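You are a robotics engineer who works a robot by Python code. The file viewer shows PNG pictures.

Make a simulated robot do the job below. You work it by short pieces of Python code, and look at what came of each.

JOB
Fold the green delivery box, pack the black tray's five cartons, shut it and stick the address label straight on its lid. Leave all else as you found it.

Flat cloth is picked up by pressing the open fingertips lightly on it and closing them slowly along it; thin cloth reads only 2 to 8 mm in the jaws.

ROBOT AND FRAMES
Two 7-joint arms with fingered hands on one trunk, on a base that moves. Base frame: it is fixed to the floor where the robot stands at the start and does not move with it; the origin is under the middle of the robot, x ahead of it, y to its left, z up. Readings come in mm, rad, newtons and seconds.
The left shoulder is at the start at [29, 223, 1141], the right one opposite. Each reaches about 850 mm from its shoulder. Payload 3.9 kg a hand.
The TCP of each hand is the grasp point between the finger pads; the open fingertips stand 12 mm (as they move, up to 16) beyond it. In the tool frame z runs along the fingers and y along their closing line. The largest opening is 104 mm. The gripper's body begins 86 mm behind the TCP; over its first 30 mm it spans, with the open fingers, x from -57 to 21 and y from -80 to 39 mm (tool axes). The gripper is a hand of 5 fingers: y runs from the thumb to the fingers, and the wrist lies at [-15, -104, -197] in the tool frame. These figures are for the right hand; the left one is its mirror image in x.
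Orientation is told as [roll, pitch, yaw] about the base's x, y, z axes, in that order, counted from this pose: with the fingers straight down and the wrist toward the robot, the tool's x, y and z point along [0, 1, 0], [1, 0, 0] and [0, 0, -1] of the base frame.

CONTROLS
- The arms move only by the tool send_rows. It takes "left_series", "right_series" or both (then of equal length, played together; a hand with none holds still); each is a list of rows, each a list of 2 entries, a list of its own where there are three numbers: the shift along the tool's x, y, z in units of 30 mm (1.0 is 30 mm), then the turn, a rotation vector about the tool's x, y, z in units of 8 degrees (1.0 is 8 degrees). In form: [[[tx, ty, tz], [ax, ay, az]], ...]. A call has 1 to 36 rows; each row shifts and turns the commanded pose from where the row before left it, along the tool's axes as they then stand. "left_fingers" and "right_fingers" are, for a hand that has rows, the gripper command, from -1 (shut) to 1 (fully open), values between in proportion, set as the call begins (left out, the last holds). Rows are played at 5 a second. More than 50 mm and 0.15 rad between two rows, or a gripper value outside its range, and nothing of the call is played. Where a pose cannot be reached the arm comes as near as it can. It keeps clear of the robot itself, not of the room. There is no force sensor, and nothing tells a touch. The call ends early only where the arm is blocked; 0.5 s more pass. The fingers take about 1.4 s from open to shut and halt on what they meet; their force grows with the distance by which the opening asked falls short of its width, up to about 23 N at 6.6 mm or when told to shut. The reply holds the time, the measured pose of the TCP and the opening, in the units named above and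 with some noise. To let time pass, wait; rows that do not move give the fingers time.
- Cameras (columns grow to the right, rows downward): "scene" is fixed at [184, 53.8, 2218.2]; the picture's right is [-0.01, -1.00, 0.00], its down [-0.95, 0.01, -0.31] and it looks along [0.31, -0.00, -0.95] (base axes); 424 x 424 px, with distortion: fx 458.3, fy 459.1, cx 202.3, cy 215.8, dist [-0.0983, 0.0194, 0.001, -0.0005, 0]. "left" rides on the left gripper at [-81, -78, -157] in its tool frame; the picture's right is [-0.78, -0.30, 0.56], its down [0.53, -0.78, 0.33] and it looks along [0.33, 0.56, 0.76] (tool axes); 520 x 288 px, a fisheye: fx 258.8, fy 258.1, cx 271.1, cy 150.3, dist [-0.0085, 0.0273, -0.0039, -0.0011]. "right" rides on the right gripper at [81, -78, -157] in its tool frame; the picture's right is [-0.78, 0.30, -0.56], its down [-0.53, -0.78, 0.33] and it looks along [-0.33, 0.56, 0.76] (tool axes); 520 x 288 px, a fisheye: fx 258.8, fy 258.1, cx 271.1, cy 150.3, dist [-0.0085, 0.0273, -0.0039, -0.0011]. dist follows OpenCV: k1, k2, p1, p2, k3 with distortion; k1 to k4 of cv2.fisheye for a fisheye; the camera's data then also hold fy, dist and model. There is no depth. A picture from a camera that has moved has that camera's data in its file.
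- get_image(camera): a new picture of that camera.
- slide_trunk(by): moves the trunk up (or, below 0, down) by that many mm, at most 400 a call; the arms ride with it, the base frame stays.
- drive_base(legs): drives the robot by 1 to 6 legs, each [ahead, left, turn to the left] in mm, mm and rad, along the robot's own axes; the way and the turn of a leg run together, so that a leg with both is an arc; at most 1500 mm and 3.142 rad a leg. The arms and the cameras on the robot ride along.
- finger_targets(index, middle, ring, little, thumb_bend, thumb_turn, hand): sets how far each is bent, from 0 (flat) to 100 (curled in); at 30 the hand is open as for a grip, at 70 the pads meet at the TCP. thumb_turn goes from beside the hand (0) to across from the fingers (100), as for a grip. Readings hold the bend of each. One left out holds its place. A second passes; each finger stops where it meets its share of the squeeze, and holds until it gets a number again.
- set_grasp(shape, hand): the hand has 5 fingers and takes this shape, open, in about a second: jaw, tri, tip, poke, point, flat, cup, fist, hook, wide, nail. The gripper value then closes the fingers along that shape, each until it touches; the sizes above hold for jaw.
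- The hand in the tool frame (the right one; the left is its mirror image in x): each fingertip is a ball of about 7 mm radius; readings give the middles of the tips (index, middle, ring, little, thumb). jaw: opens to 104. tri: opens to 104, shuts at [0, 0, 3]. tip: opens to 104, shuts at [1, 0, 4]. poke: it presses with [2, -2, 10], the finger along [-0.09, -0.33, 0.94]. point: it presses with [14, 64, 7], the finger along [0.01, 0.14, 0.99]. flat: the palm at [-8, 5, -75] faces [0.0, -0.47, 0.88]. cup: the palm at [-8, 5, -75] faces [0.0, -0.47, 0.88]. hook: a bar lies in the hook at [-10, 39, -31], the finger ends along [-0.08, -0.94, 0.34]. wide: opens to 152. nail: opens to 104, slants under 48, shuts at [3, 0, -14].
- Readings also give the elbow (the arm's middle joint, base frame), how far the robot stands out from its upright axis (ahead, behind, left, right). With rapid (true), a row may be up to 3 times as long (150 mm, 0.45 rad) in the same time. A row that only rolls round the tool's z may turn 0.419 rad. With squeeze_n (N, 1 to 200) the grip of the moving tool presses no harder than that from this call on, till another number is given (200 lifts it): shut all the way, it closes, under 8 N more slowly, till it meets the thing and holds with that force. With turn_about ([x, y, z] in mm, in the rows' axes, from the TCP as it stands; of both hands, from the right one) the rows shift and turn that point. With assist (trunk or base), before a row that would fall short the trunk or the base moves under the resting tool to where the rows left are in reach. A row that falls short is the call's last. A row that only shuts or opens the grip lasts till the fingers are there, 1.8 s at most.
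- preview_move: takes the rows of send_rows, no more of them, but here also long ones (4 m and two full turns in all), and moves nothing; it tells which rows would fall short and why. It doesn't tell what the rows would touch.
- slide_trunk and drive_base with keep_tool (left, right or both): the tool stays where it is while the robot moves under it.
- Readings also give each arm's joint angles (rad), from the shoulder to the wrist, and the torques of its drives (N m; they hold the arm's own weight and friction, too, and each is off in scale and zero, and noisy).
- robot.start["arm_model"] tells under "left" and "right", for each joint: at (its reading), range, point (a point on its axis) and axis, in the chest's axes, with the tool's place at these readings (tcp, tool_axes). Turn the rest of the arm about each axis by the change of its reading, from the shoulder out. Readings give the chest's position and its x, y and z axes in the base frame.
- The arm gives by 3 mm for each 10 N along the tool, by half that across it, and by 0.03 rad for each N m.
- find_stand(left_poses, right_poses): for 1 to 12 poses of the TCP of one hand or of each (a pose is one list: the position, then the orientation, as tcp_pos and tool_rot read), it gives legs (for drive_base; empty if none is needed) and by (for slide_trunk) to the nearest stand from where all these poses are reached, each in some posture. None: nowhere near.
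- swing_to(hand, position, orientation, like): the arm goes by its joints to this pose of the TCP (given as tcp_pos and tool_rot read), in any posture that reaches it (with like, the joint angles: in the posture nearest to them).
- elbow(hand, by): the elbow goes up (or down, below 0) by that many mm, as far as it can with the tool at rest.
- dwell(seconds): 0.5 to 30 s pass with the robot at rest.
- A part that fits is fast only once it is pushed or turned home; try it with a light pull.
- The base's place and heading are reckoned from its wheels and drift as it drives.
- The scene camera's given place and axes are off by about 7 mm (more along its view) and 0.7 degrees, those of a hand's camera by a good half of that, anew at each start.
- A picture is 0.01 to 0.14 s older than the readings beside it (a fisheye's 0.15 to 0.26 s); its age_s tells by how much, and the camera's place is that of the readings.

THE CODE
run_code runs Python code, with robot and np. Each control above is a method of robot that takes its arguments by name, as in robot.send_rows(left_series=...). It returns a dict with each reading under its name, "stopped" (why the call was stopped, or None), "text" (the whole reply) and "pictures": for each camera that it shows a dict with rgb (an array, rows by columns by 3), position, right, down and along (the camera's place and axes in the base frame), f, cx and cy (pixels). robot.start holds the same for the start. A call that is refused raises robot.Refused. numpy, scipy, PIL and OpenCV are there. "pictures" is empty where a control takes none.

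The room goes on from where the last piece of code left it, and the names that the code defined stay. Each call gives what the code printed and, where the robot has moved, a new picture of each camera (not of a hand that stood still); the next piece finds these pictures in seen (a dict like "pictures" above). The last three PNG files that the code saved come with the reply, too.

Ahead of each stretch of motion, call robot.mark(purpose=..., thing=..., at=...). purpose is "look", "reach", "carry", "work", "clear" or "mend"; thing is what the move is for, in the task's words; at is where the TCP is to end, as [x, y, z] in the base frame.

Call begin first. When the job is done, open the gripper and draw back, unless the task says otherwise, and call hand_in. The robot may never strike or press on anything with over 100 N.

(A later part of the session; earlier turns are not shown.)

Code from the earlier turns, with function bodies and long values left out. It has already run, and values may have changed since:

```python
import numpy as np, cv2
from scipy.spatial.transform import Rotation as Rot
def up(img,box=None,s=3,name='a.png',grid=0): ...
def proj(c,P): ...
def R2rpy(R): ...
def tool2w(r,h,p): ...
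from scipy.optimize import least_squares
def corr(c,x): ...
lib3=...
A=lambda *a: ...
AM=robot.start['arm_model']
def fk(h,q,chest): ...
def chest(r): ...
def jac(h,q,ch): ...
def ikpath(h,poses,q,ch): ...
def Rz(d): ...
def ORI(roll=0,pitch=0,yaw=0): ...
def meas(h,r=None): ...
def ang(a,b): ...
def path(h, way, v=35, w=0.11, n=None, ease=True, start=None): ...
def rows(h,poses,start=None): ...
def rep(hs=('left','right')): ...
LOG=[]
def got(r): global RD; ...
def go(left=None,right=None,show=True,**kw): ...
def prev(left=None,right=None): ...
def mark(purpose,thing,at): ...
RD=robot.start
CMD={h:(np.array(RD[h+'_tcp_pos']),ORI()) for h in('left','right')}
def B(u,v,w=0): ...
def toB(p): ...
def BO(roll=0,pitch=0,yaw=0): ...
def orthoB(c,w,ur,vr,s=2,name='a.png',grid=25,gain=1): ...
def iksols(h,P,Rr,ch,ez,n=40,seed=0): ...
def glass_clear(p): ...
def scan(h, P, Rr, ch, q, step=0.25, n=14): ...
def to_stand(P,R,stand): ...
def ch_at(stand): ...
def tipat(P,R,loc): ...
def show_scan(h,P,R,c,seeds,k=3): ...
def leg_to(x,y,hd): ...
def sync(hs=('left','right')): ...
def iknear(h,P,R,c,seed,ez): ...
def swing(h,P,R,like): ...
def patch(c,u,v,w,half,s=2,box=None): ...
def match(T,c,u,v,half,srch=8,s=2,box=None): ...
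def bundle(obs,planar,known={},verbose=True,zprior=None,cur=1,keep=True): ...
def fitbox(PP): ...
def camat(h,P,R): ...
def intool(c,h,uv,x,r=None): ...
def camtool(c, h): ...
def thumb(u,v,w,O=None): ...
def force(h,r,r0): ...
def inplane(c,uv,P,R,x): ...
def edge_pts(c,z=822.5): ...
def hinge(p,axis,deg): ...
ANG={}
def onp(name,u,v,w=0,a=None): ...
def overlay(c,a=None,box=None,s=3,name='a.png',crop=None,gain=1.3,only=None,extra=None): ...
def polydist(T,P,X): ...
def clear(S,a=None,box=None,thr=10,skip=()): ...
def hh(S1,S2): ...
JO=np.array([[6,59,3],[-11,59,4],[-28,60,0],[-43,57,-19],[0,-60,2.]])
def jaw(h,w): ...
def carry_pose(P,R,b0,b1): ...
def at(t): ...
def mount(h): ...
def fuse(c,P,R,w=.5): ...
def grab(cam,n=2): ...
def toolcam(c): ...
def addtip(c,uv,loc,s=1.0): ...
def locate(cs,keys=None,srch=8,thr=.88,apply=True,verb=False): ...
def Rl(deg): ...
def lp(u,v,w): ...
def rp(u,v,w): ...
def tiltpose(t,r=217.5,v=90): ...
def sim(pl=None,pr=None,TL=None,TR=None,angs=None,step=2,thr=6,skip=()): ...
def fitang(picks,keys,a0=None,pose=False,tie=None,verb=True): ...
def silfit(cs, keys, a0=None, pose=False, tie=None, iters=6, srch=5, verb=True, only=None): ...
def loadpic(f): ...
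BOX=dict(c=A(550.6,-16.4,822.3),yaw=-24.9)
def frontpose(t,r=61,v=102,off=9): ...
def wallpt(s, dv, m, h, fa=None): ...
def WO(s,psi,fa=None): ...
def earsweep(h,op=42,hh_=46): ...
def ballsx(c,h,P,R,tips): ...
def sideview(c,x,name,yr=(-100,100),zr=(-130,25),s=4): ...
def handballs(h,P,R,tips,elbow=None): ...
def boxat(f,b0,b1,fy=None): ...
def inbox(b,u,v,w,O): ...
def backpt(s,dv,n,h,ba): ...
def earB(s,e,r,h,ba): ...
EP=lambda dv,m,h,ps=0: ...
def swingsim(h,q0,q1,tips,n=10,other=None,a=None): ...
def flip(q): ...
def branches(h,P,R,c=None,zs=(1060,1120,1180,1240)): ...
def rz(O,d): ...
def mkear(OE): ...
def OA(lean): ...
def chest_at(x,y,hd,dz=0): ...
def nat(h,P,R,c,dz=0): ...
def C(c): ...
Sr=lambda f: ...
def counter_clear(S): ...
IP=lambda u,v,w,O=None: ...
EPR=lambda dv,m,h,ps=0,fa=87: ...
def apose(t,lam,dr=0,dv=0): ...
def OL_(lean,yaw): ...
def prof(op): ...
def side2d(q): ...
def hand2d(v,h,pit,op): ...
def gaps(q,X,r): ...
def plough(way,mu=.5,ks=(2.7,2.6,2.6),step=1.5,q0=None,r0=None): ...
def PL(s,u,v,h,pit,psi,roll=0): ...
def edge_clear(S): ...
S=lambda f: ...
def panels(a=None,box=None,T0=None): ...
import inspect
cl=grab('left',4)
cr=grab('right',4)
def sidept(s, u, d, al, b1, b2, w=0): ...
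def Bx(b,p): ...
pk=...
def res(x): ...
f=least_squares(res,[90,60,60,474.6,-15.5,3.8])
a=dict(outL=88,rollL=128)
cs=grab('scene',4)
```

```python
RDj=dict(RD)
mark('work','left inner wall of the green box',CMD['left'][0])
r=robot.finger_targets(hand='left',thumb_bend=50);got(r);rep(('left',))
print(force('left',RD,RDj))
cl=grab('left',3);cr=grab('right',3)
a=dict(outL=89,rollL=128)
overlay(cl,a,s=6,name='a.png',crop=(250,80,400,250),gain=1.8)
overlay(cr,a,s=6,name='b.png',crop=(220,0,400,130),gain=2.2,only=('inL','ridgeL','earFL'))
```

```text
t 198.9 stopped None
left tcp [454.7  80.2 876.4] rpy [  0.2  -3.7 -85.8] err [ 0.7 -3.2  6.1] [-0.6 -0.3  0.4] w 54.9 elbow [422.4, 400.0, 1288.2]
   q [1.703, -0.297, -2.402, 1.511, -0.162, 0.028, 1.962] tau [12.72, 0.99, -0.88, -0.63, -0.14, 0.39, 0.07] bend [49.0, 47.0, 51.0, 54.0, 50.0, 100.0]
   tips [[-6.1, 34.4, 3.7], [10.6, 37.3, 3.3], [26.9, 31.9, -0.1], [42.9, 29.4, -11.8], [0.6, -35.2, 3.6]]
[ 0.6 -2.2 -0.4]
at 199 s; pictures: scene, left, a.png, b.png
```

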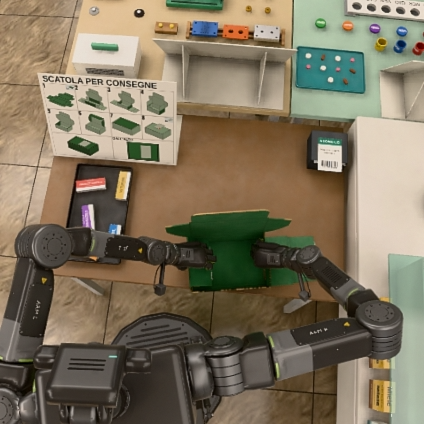

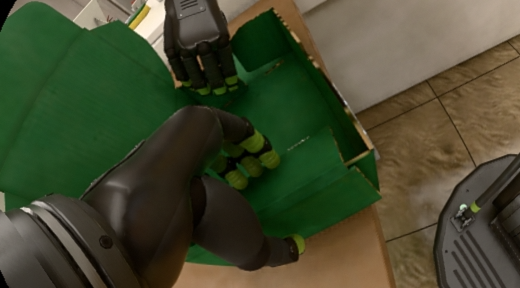

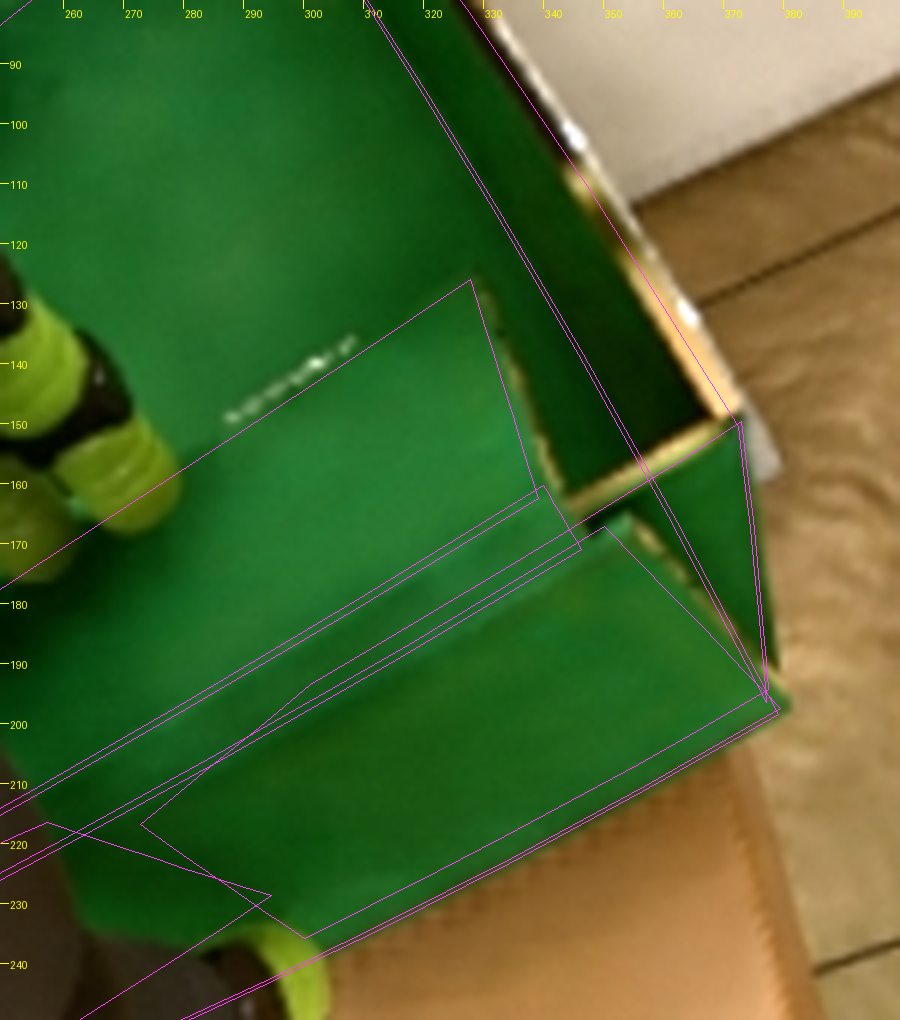

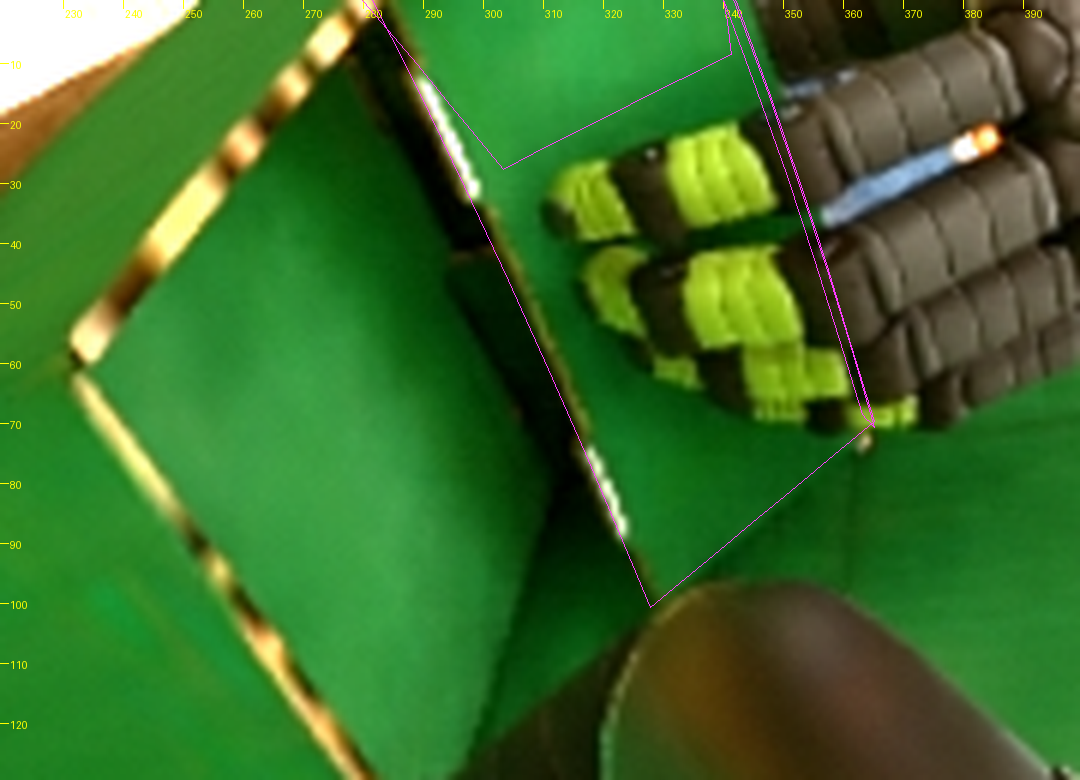

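```python
def about(P,R,p0,ax,deg):
    Q=Rot.from_rotvec(np.radians(deg)*np.asarray(ax)/np.linalg.norm(ax)).as_matrix()
    return p0+Q@(P-p0),Q@R
vax=B(0,1,0)-B(0,0,0)
Pn_,Rn_=about(*CMD['right'],B(76.5,0,0),vax,3.2)
print(toB(CMD['right'][0]).round(1),toB(Pn_).round(1))
pr=path('right',[(Pn_,Rn_)],n=2,ease=False)
mark('work','back wall of the green box',Pn_)
r=go(right=pr)
cl=grab('left',3);cr=grab('right',3);cs=grab('scene',3)
a=dict(outL=89,rollL=128,back=88)
overlay(cl,a,s=6,name='a.png',crop=(250,80,400,250),gain=1.8)
overlay(cr,a,s=6,name='b.png',crop=(220,0,400,130),gain=2.2,only=('inL','ridgeL','earFL','back'))
overlay(cs,a,s=6,name='c.png',crop=(150,190,310,310),gain=1.5)
```

```text
[  20.1 -109.8   28.7] [  21.8 -109.8   31.8]
t 199.8 stopped None
right tcp [ 503.4 -123.7  856.4] rpy [-23.6  -0.1  94.1] err [-0.2 -0.1  2.3] [0.  0.2 0.1] w 0.0 elbow [243.1, -306.3, 1256.4]
   q [0.422, 1.597, -1.206, 1.792, 2.594, -0.49, -2.347] tau [5.17, 13.17, 5.3, -0.39, 0.28, 0.03, 0.16] bend [71.0, 71.0, 71.0, 72.0, 69.0, 100.0]
   tips [[5.5, 5.3, 3.3], [-11.5, 3.7, 4.4], [-26.8, 3.3, 0.0], [-43.0, 1.0, -12.4], [-1.5, -7.5, 1.5]]
at 200 s; pictures: scene, right, a.png, b.png, c.png
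```

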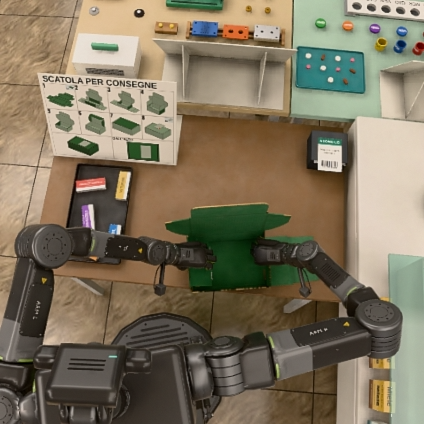

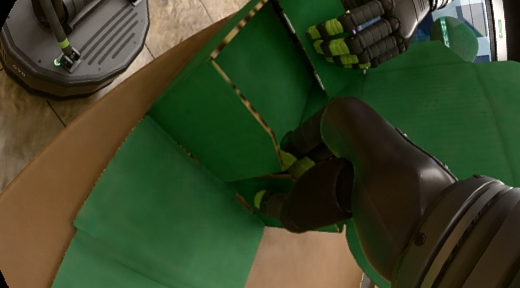

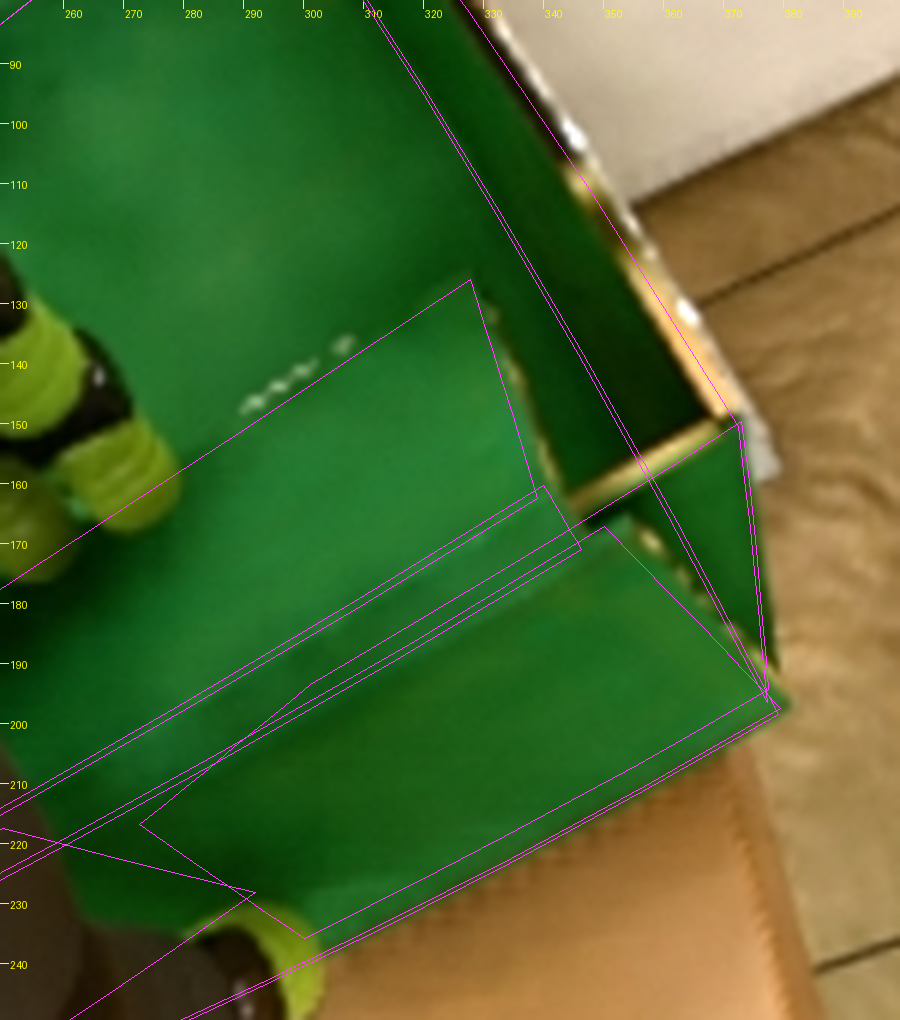

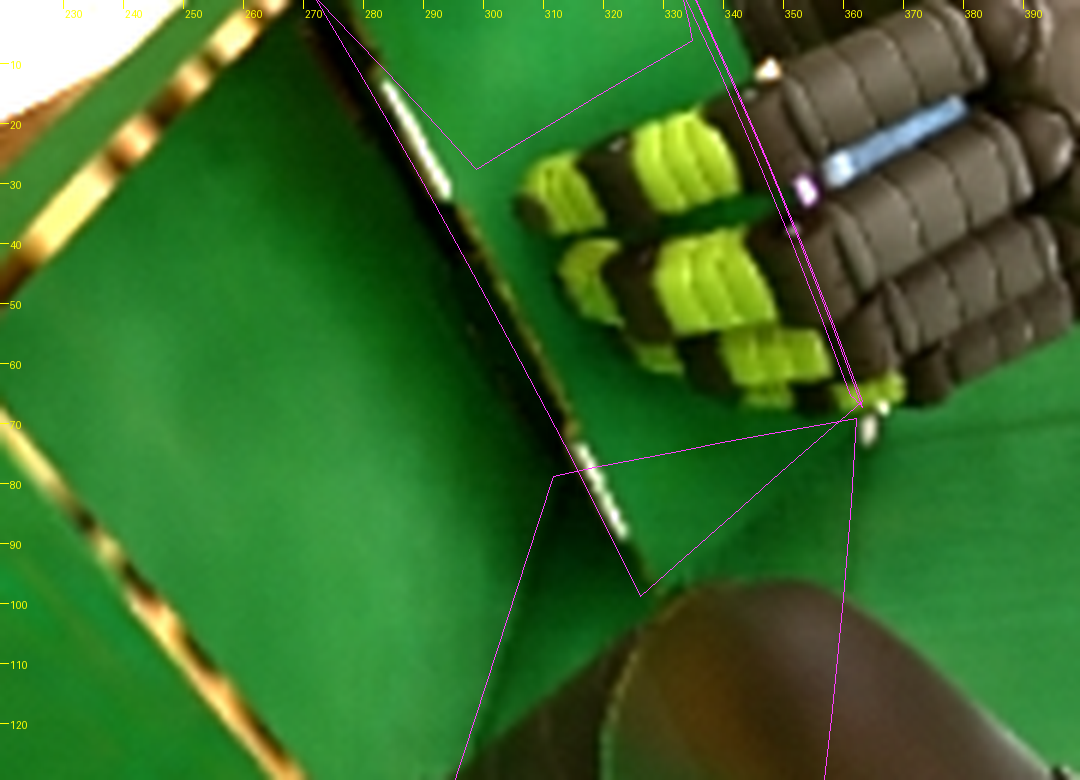

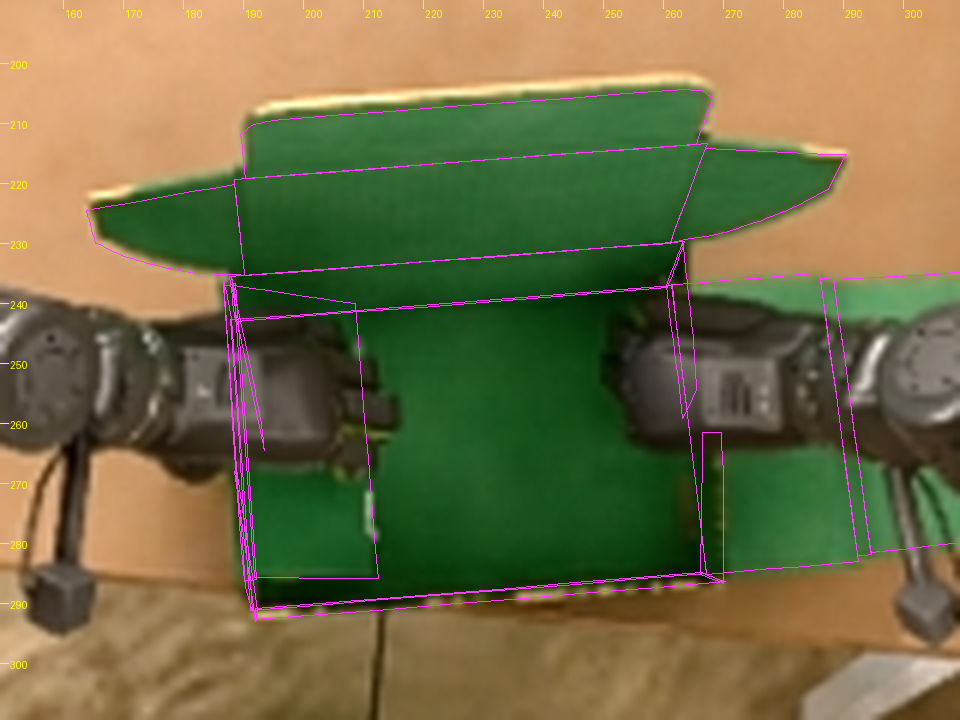

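```python
rep(('left',))
print(type(LOG),len(LOG), LOG[0].keys() if isinstance(LOG[0],dict) else type(LOG[0]))
D=[[] for _ in range(5)]
for r in LOG:
    for h in ('left','right'):
        if h+'_bend' in r:
            b=r[h+'_bend'];t=np.array(r[h+'_fingertips'])*(A(-1,1,1) if h=='left' else 1)
            for i in range(5):
                if i<4 or b[5]>=99: D[i].append([b[i],*t[i]])
FT=[]
for i in range(5):
    d=np.array(D[i]);bs=np.unique(d[:,0]);tab=np.array([np.median(d[d[:,0]==b],0) for b in bs]);FT.append(tab)
    print(i,[tuple(x.round(0).astype(int)) for x in tab[::2]].__repr__().replace('np.int64',''))
```

```text
t 199.8 stopped None
left tcp [454.7  80.2 876.3] rpy [  0.2  -3.7 -85.8] err [ 0.7 -3.2  6. ] [-0.6 -0.3  0.4] w 54.1 elbow [422.4, 400.0, 1288.2]
   q [1.703, -0.297, -2.402, 1.511, -0.162, 0.028, 1.963] tau [12.53, 1.51, -0.34, -0.41, -0.08, 0.5, 0.02] bend [49.0, 47.0, 51.0, 54.0, 50.0, 100.0]
   tips [[-6.1, 34.4, 3.7], [10.6, 37.3, 3.3], [26.9, 31.9, -0.1], [42.9, 29.4, -11.8], [0.5, -34.2, 3.6]]
<class 'list'> 74 dict_keys(['stopped', 'text', 'time', 'left_tcp_pos', 'left_tool_rot', 'left_width', 'left_shape', 'left_bend', 'left_fingertips', 'left_joint angles', 'left_joint torques', 'left_elbow', 'right_tcp_pos', 'right_tool_rot', 'right_width', 'right_shape', 'right_bend', 'right_fingertips', 'right_joint angles', 'right_joint torques', 'right_elbow', 'trunk travel left (down, up)', 'robot x, y, heading', 'stands out', 'chest position', 'chest axes'])
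0 [((0), (12), (96), (-25)), ((14), (6), (83), (-15)), ((20), (11), (76), (-13)), ((30), (6), (58), (3)), ((39), (6), (47), (4)), ((41), (6), (45), (4)), ((46), (5), (39), (4)), ((48), (6), (36), (4)), ((50), (6), (33), (4)), ((54), (6), (28), (4)), ((58), (7), (22), (5)), ((63), (6), (17), (3)), ((71), (6), (5), (3))]
1 [((0), (-11), (106), (-20)), ((15), (-11), (84), (-14)), ((17), (-11), (82), (-13)), ((19), (-12), (79), (-6)), ((30), (-11), (60), (3)), ((38), (-11), (49), (3)), ((40), (-10), (47), (4)), ((45), (-11), (39), (4)), ((48), (-11), (36), (4)), ((53), (-11), (30), (4)), ((66), (-11), (13), (3)), ((90), (-9), (-3), (-43))]
2 [((0), (-33), (96), (-24)), ((13), (-28), (83), (-18)), ((26), (-29), (67), (-12)), ((30), (-28), (59), (0)), ((42), (-27), (44), (-1)), ((46), (-28), (39), (0)), ((51), (-27), (32), (0)), ((53), (-27), (28), (1)), ((65), (-28), (19), (-7)), ((71), (-27), (3), (0)), ((95), (-25), (-7), (-56))]
3 [((0), (-46), (77), (-37)), ((7), (-46), (72), (-32)), ((27), (-45), (59), (-20)), ((33), (-42), (54), (-18)), ((39), (-43), (49), (-16)), ((43), (-43), (44), (-13)), ((47), (-42), (38), (-11)), ((52), (-43), (33), (-11)), ((54), (-44), (31), (-12)), ((70), (-40), (18), (-28)), ((72), (-42), (2), (-12)), ((96), (-36), (-8), (-62))]
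4 [((0), (0), (-84), (-16)), ((40), (-1), (-49), (3)), ((44), (0), (-41), (3)), ((46), (0), (-38), (3)), ((48), (-1), (-37), (3)), ((50), (2), (-16), (-15)), ((52), (0), (-30), (3)), ((54), (0), (-29), (3)), ((59), (0), (-18), (2)), ((68), (1), (-9), (4))]
at 200 s; pictures: none, as the robot has not moved
```

```python
seenw=set()
for r in LOG:
    for h in ('left','right'):
        if r.get(h+'_shape')=='wide' and r[h+'_width']>60:
            k=(h,round(r[h+'_width']))
            if k not in seenw: seenw.add(k);print(k,r[h+'_bend'],r[h+'_fingertips'])
print(AM['right'] if isinstance(AM,dict) else type(AM))
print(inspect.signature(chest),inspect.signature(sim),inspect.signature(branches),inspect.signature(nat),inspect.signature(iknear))
print(BO(0,0,0).round(2),BO(0,-10,0).round(2),BO(10,0,0).round(2))
print(lib3[:4000])
```

```text
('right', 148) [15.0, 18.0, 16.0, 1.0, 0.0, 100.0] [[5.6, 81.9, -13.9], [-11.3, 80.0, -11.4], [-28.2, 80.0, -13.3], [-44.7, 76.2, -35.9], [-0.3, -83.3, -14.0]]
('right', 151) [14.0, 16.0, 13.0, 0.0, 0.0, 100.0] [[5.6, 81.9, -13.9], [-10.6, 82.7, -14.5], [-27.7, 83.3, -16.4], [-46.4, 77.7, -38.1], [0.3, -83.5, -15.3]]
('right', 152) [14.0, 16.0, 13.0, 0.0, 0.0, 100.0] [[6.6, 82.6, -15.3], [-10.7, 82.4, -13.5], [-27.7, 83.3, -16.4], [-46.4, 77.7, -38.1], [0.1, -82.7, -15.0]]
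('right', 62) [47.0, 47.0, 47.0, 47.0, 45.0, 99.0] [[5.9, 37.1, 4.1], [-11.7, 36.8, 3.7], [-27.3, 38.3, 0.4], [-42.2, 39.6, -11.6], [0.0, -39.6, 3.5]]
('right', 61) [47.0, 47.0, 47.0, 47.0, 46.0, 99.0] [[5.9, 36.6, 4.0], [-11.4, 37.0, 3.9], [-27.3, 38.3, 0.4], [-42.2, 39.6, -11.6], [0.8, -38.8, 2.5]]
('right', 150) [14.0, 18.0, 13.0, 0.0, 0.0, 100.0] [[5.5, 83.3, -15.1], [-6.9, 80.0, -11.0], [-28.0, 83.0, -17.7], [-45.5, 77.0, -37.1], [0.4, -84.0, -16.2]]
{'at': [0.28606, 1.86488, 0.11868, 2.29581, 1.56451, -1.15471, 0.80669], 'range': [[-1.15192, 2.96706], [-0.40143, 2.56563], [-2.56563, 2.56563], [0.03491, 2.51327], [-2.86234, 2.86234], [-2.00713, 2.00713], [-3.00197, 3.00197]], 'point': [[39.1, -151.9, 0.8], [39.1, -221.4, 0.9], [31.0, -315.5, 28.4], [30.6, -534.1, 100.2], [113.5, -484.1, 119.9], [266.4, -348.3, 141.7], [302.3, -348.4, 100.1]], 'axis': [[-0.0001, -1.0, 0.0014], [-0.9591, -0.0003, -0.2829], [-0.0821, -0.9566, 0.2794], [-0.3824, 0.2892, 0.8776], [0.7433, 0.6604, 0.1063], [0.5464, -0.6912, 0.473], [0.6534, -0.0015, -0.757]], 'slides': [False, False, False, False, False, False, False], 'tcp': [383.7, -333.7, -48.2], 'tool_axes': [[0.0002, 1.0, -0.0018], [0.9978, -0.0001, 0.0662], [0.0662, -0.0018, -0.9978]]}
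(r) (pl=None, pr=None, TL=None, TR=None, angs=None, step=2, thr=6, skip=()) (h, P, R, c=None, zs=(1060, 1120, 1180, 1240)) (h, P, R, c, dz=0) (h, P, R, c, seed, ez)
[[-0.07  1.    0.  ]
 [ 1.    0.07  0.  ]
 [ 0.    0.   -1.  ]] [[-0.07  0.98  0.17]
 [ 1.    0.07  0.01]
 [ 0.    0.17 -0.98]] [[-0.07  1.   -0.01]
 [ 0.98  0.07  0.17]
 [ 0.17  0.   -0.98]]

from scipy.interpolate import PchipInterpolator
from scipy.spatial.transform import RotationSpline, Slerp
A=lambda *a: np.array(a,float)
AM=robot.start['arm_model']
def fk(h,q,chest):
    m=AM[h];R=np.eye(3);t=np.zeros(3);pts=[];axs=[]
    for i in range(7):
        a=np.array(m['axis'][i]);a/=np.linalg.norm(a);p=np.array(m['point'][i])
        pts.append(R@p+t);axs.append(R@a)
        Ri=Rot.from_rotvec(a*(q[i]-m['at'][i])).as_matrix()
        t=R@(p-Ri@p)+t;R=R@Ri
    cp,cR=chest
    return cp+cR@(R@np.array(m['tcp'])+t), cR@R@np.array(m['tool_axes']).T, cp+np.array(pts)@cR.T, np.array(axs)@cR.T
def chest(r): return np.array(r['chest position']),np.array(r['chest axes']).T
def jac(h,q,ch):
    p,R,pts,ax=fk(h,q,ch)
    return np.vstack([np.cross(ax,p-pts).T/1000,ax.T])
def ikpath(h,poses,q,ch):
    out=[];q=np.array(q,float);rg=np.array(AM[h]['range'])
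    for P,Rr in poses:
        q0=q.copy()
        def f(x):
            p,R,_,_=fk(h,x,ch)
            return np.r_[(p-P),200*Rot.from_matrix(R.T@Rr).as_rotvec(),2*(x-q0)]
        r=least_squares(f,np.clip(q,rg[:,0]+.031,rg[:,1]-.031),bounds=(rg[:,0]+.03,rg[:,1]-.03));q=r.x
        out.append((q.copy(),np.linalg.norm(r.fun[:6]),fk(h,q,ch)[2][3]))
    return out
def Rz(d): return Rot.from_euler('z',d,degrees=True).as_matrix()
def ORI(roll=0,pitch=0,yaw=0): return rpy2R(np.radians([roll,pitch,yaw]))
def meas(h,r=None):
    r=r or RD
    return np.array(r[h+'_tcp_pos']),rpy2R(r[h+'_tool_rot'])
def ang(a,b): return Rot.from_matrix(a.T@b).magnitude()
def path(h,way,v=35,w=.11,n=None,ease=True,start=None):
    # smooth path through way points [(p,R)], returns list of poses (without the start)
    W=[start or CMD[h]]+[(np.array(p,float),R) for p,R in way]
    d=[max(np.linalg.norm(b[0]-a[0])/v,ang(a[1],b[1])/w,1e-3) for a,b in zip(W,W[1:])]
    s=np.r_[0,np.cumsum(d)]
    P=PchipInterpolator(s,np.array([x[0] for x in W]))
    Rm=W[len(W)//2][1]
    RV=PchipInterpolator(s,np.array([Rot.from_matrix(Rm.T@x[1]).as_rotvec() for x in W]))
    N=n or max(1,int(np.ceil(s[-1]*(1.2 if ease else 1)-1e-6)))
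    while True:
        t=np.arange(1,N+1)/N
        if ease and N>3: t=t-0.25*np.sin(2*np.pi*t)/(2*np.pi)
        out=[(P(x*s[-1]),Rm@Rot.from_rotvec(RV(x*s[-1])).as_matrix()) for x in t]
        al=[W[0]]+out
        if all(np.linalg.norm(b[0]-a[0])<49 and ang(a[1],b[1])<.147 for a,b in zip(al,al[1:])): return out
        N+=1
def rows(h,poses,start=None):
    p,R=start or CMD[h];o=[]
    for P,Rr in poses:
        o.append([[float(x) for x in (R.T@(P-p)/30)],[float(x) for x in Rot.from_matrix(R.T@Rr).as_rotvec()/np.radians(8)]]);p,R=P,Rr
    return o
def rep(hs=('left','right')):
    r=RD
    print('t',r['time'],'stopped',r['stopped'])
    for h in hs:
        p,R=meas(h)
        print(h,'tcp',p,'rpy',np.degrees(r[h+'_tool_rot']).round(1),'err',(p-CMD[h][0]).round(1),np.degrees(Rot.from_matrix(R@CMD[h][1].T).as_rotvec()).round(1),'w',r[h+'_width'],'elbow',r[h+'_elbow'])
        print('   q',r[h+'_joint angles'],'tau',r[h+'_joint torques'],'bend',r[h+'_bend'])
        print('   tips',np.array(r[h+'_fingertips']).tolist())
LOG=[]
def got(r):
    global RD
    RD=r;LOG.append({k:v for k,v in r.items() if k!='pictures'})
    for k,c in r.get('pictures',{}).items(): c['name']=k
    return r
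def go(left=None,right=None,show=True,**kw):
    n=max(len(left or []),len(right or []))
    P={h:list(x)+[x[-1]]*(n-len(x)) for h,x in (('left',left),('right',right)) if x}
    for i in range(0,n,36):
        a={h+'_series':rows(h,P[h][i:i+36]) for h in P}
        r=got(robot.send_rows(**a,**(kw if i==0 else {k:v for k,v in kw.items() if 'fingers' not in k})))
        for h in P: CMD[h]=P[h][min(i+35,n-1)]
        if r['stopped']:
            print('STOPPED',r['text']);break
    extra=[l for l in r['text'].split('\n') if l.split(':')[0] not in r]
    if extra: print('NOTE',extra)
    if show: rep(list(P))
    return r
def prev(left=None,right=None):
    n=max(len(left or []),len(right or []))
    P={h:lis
at 200 s; pictures: none, as the robot has not moved
```

```python
WO_=np.array([[6,83,-15],[-11,83,-14],[-28,83,-17],[-46,77,-38],[0,-83.5,-15.5]])
def wide(h,w):
    if w<=104: return jaw(h,w)
    f=(w-104)/48;t=JO+(WO_-JO)*f;t[:,2]+=4*f*(1-f)*1.5;t[:,1]+=np.sign(t[:,1])*4*f*(1-f)*1.0
    return t*(A(-1,1,1) if h=='left' else 1)
ANG.update(outL=89,rollL=126,back=87)
p0,R0_=CMD['right']
print(toB(p0).round(1),np.degrees(R2rpy(R0_)).round(1))
HOV=(B(-27,-102.7,96),BO(0,-8,0))
way=[(B(4,-110,72),BO(-16,0,88)),(B(-16,-108,108),BO(-6,-3,62)),(B(-26,-104,110),BO(0,-7,18)),HOV]
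pr=path('right',way,v=30,w=.125)
print(len(pr))
ik=ikpath('right',pr,RD['right_joint angles'],chest(RD))
SL=handballs('left',*meas('left'),RD['left_fingertips'],RD['left_elbow'])
for i,((P,R),(q,e,el)) in enumerate(zip(pr,ik)):
    w=min(137,(i+1)*.2*75)
    S=handballs('right',P,R,wide('right',w),el)
    if i%2==0 or i==len(pr)-1: print(i,toB(P).round(),q.round(2),round(e,1),el.round(),clear(S,dict(back=82),thr=9),hh(S,SL),counter_clear(S))
r=prev(right=pr)
```

```text
[  21.8 -109.8   31.8] [-23.8  -0.   94. ]
17
0 [  13. -110.   52.] [ 0.42  1.64 -1.17  1.83  2.5  -0.54 -2.19] 0.0 [ 237. -309. 1269.] earBR/thumbT:3 earBR/thumb:5 middle1-middle1:86 (105, 'fore')
2 [   0. -110.   79.] [ 0.42  1.7  -1.11  1.88  2.44 -0.61 -1.97] 0.0 [ 229. -309. 1290.]  middle1-middle1:77 (117, 'fore')
4 [  -9. -109.   99.] [ 0.41  1.78 -1.1   1.95  2.49 -0.55 -1.8 ] 0.0 [ 220. -308. 1312.]  middle1-middle1:82 (126, 'fore')
6 [ -16. -108.  108.] [ 0.41  1.85 -1.16  2.04  2.6  -0.38 -1.67] 0.0 [ 209. -306. 1333.]  indexT-middle1:77 (129, 'wrist')
8 [ -21. -107.  109.] [ 0.46  1.89 -1.27  2.12  2.72 -0.18 -1.61] 0.0 [ 198. -305. 1341.]  indexT-middle1:80 (134, 'wrist')
10 [ -24. -105.  110.] [ 0.56  1.91 -1.4   2.2   2.81  0.02 -1.54] 0.0 [ 185. -305. 1341.]  indexT-middle1:95 (142, 'fore')
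12 [ -26. -104.  110.] [ 0.59  1.91 -1.46  2.28  2.83  0.22 -1.41] 0.0 [ 181. -306. 1340.]  indexT-middle1:110 (150, 'fore')
14 [ -27. -103.  105.] [ 0.53  1.89 -1.45  2.34  2.83  0.44 -1.29] 0.0 [ 190. -306. 1336.]  indexT-middle1:121 (156, 'fore')
16 [ -27. -103.   96.] [ 0.4   1.84 -1.38  2.38  2.83  0.66 -1.18] 0.0 [ 208. -307. 1326.]  index2-middle1:129 (158, 'fore')
17 rows: every row is in reach
right fingertips at the last pose, as now bent (base frame): [[459.0, -113.0, 917.0], [458.0, -129.0, 914.0], [458.0, -145.0, 919.0], [456.0, -162.0, 931.0], [446.0, -121.0, 916.0]]
at 200 s; pictures: scene
```

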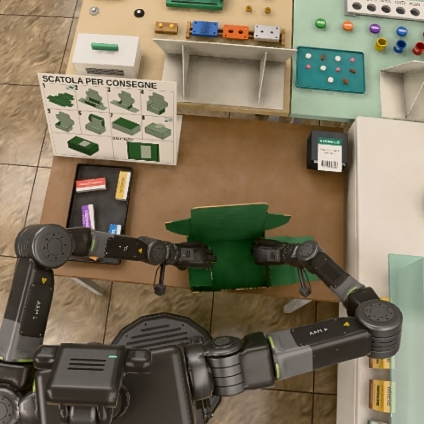

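```python
pl=path('left',[PL(1,-14,97.5,52.5,-3.5,90)],n=2,ease=False)
pr2=[CMD['right']]+pr   # first row: the pinch opens
mark('mend','front wall of the green box',HOV[0])
r=go(left=pl,right=pr2,right_fingers=2*138/152-1,squeeze_n=10)
cl=grab('left',3);cr=grab('right',3);cs=grab('scene',3)
a=dict(outL=89,rollL=126,back=83)
overlay(cl,a,s=2,name='a.png',gain=1.6)
overlay(cr,a,s=2,name='b.png',gain=1.6)
overlay(cs,a,s=6,name='c.png',crop=(150,180,310,310),gain=1.5)
```

```text
t 204.8 stopped None
left tcp [454.6  80.1 876.1] rpy [  0.   -3.4 -85.9] err [ 0.5 -0.8  1.3] [0.1 0.  0.3] w 53.9 elbow [418.7, 400.8, 1288.5]
   q [1.703, -0.302, -2.405, 1.51, -0.159, 0.03, 1.963] tau [15.22, 1.44, 4.08, -0.92, -0.11, -0.17, -0.12] bend [49.0, 48.0, 51.0, 54.0, 50.0, 100.0]
   tips [[-5.8, 34.3, 4.0], [10.9, 35.1, 3.2], [26.9, 31.9, -0.1], [42.9, 29.4, -11.8], [0.5, -34.2, 3.6]]
right tcp [ 453.4 -118.8  918.8] rpy [ 0.  -7.7  3.7] err [-1.1  1.   0.5] [-0.   0.3 -0.1] w 138.6 elbow [221.0, -300.5, 1335.7]
   q [0.222, 1.847, -1.223, 2.386, 2.8, 0.684, -1.114] tau [3.13, 13.0, 4.26, 1.54, -0.5, 0.41, 0.11] bend [20.0, 21.0, 18.0, 9.0, 0.0, 100.0]
   tips [[6.0, 74.6, -7.7], [-11.0, 76.4, -7.1], [-26.7, 77.1, -11.1], [-44.1, 72.4, -31.1], [-0.2, -77.0, -8.6]]
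at 205 s; pictures: scene, right, a.png, b.png, c.png
```

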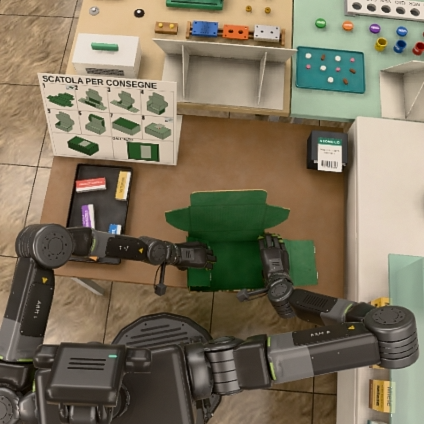

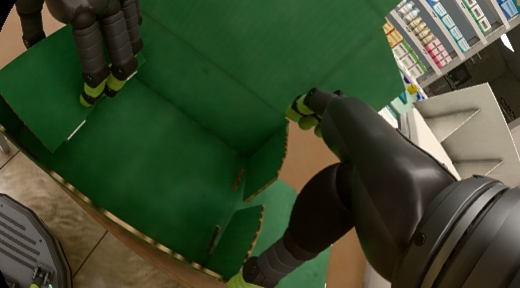

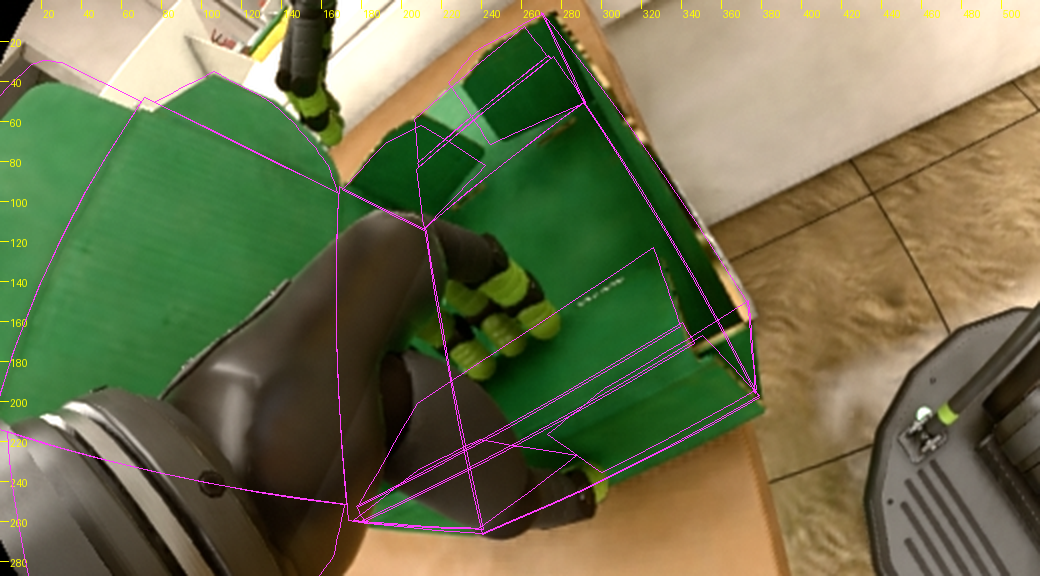

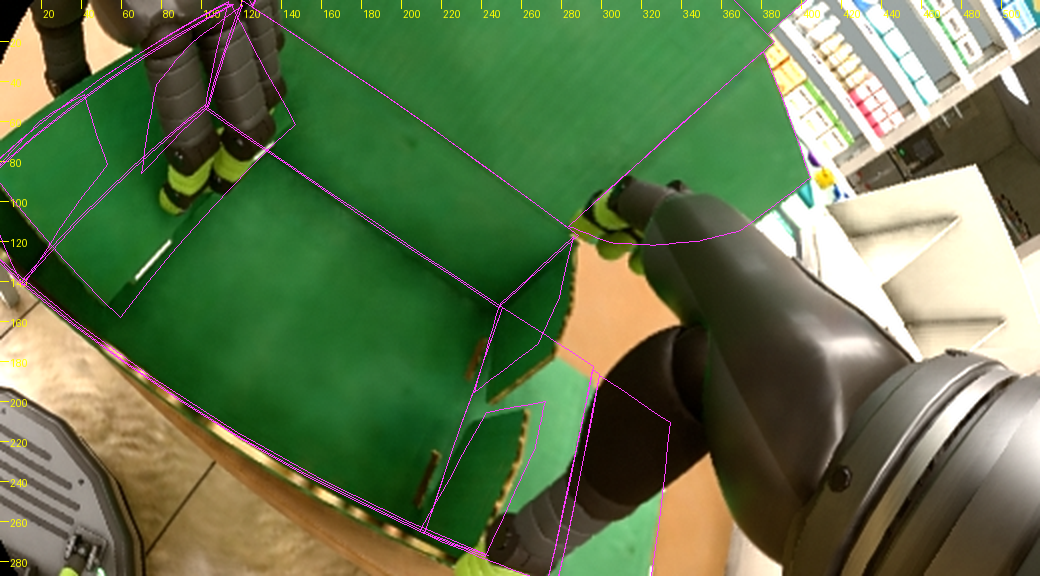

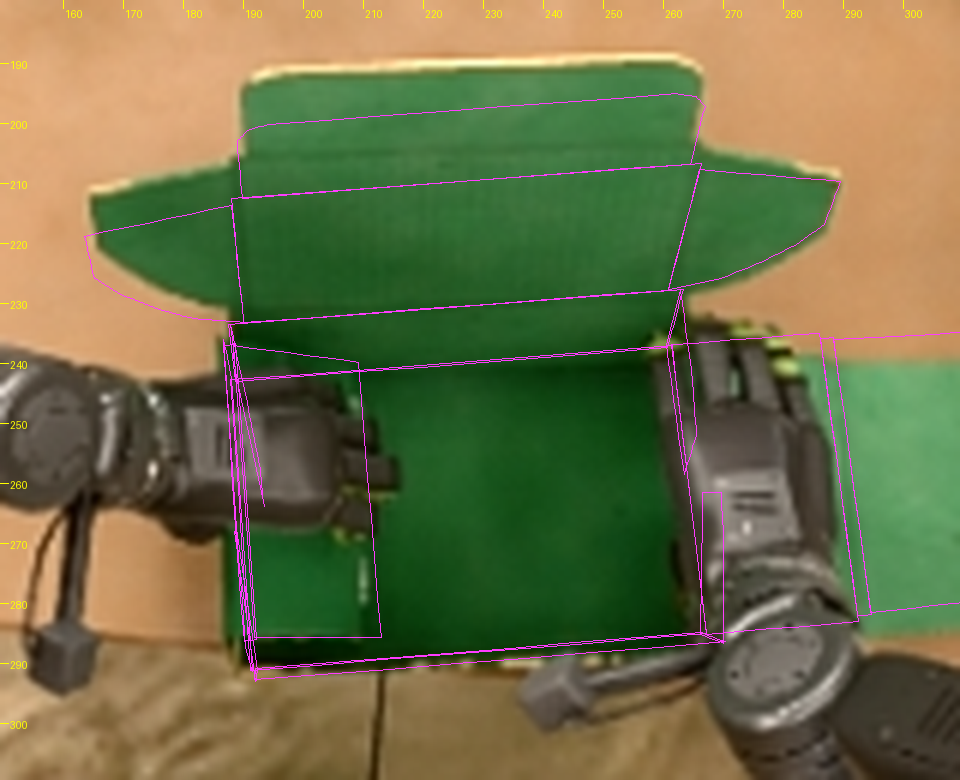

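```python
pk=[(cl,(381.5,204.5),'base',-76.5,117),(cl,(375,159),'front',-154,114.5),(cl,(276,6),'front',-154,-114.5),(cl,(241.5,75),'earBR',79,-187),(cl,(207,57),'earBR',137,-187),(cl,(244,70),'earFR',-79,-187),(cl,(231,44),'earFR',-138,-187),
(cr,(243.5,200.5),'earBR',79,-187),(cr,(277,178),'earBR',137,-187),(cr,(287,117),'earBR',152,-114.5),(cr,(263,203),'earFR',-138,-187),(cr,(235,210),'earFR',-79,-187),
(cs,(189.5,205),'lid',302,107),(cs,(267,203.5),'lid',302,-107),(cs,(164,212),'flapL',271,176),(cs,(289.5,208),'flapR',271,-176),(cs,(187.5,231.5),'back',155,114.5),
(cr,(68,139),'inL',-52,283),(cr,(85,120),'inL',-28,283),(cr,(136,70),'inL',52,283),(cl,(310.5,139),'inL',-52,283),(cl,(288,151),'inL',-28,283),(cl,(358,174.5),'outL',-77,196)]
a,bx=fitang(pk,['front','back','lid','earBR','earFR','rollL','outL'],dict(back=79,outL=89,rollL=128),pose=True)
print(bx)
overlay(cl,a,bx,s=2,name='a.png',gain=1.6)
overlay(cr,a,bx,s=4,name='b.png',gain=1.6,crop=(160,80,360,288))
overlay(cs,a,bx,s=6,name='c.png',crop=(150,180,310,310),gain=1.5)
```

```text
{'front': 78.5, 'back': 79.3, 'lid': -2.0, 'earBR': 81.1, 'earFR': 86.5, 'rollL': 126.8, 'outL': 86.8} [-3.3  2.9 -1.6] res [ 0.4 -1.1  0.6 -0.1 -1.5 -1.6  0.7  0.1  1.6 -0.6  5.2  2.  -3.2 -3.2
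  0.1  1.3  0.9 -2.7 -1.7  2.   1.3 -1.1  0.6 -1.9 -1.7  1.3 -1.2 -1.1
 -0.5  1.  -0.4 -0.9 -0.1  0.6  1.   2.2  1.1  1.9  0.2  2.1  0.6 -1.5
  0.1  0.9 -1.2  4.5]
{'c': array([471.08304167, -12.79462416, 822.3       ]), 'yaw': np.float64(2.257104428916413)}
at 205 s; pictures: a.png, b.png, c.png
```

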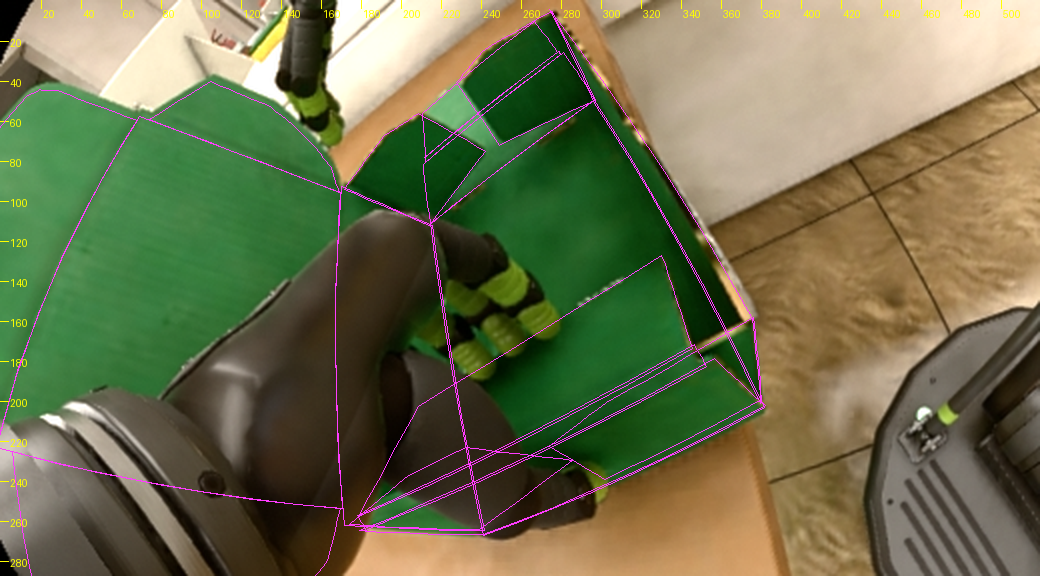

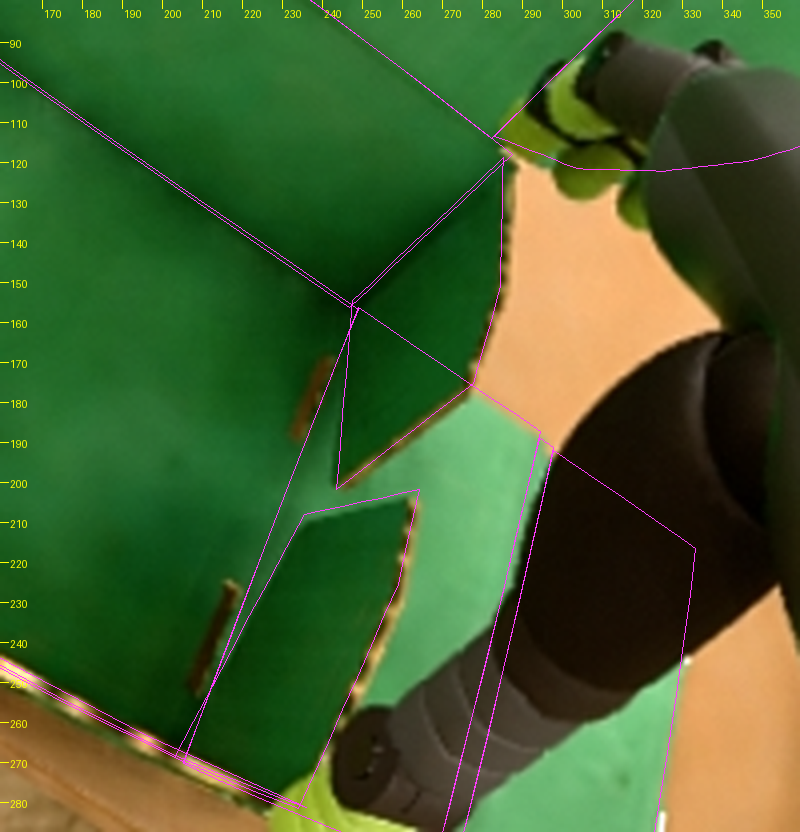

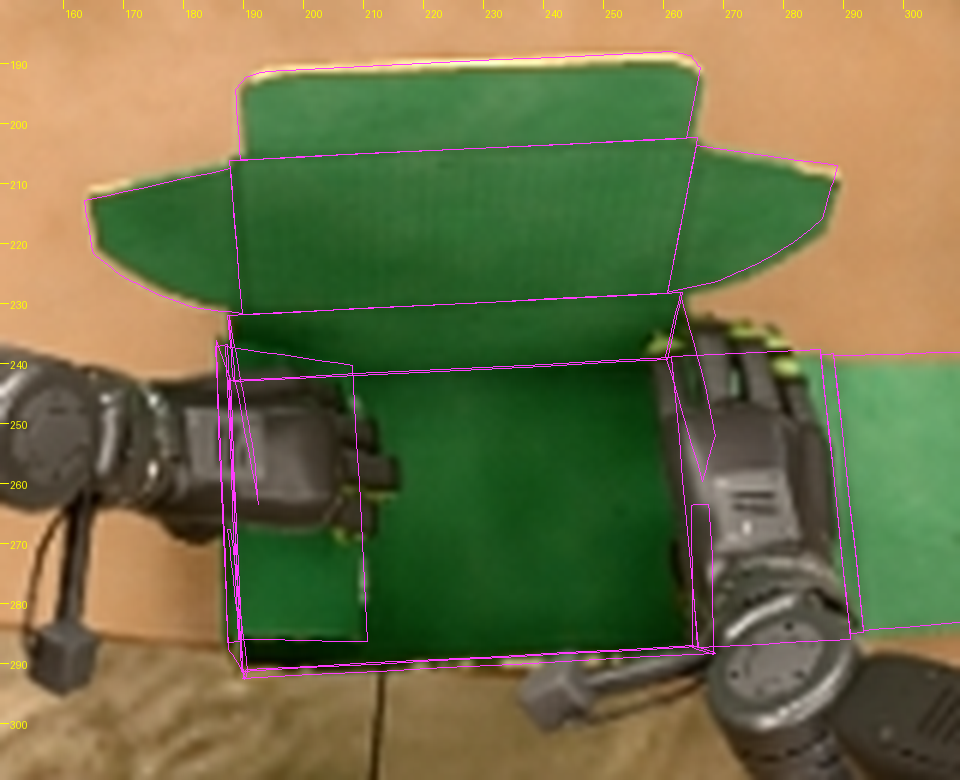

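```python
BOX.update(c=bx['c'].copy(),yaw=bx['yaw']);ANG.update({k:float(a[k]) for k in ('front','back','lid','earBR','earFR','rollL','outL')})
TR=np.array(RD['right_fingertips']);ring=TR[2]
def eartop(back,ear,d=154):
    aa=dict(back=back,earBR=ear);uu=152-(d-114.5)*4/48.5
    return onp('earBR',uu,-d,-.8,aa)
O_=BO(0,-4,1)
def ringpose(back,ear,press):
    t=eartop(back,ear)+A(0,0,7-press)
    return (t-O_@ring,O_)
for b_,e_ in ((79.3,81),(84,84),(89.5,87)): print(toB(eartop(b_,e_)).round(1),toB(ringpose(b_,e_,0)[0]).round(1))
pr=path('right',[ringpose(79.3,81,-6),ringpose(79.3,81,1.5)],v=12,n=4)
pr+=[ringpose(82.5,83,2.5),ringpose(86,85,3),ringpose(89,87,3)]
for P,R in pr:
    print(toB(P).round(1),clear(handballs('right',P,R,TR),thr=8))
r=prev(right=pr)
```

```text
[  51.6 -120.7   77.4] [-25.  -95.3  68. ]
[  45.  -118.6   75.2] [-31.6 -93.3  65.7]
[  37.7 -116.6   71.8] [-38.9 -91.2  62.3]
[ -22.7 -101.4   90.4] 
[-24.4 -96.8  82.1] front/thumbT:6
[-25.  -95.3  73.3] front/thumbT:2 front/thumb:2 earBR/ringT:4
[-25.  -95.3  66.5] front/thumb:-4 earBR/ringT:-3 front/thumbT:3 earBR/ring2:5 earBR/middleT:7
[-29.5 -93.9  64. ] earBR/ringT:-5 front/thumb:0 earBR/ring2:3
[-34.3 -92.6  61.6] earBR/ringT:-4 front/thumb:0 earBR/ring2:2
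[-38.3 -91.2  59.7] earBR/ringT:-2 front/thumb:2 earBR/ring2:2
7 rows: every row is in reach
right fingertips at the last pose, as now bent (base frame): [[509.0, -94.0, 896.0], [511.0, -111.0, 895.0], [513.0, -127.0, 899.0], [508.0, -144.0, 919.0], [358.0, -109.0, 885.0]]
at 205 s; pictures: scene
```

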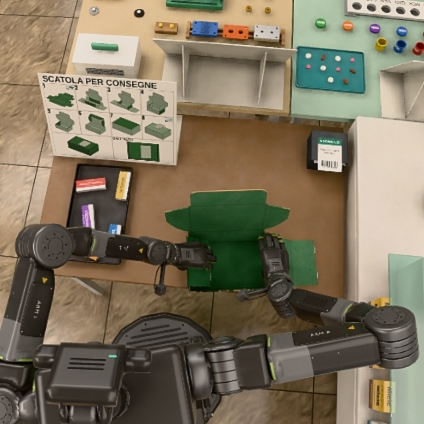

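```python
O_=BO(0,-1.5,1)
pr=path('right',[ringpose(79.3,81,-6),ringpose(79.3,81,1.5)],v=12,n=4)
pr+=[ringpose(82.5,83,2.5),ringpose(86,85,3),ringpose(89,87,3)]
mark('work','back wall of the green box',pr[-1][0])
r=go(right=pr)
cl=grab('left',3);cr=grab('right',3);cs=grab('scene',3)
a=dict(back=89,earBR=87)
overlay(cl,a,s=2,name='a.png',gain=1.6)
overlay(cr,a,s=2,name='b.png',gain=1.6)
overlay(cs,a,s=6,name='c.png',crop=(150,180,310,310),gain=1.5)
```

```text
t 206.8 stopped None
right tcp [ 436.9 -103.8  887.6] rpy [-0.2 -1.9  3.2] err [1.1 1.7 2.3] [-0.1 -0.5 -0.1] w 138.6 elbow [286.1, -283.3, 1332.7]
   q [-0.506, 1.881, -0.628, 2.374, 2.806, 0.792, -0.965] tau [4.03, 10.72, 1.92, 2.01, -0.06, -0.13, 0.17] bend [20.0, 21.0, 17.0, 9.0, 0.0, 100.0]
   tips [[6.0, 74.6, -7.7], [-11.0, 76.4, -7.1], [-28.4, 79.3, -11.5], [-44.1, 72.4, -31.1], [-0.2, -77.0, -8.6]]
at 207 s; pictures: scene, right, a.png, b.png, c.png
```

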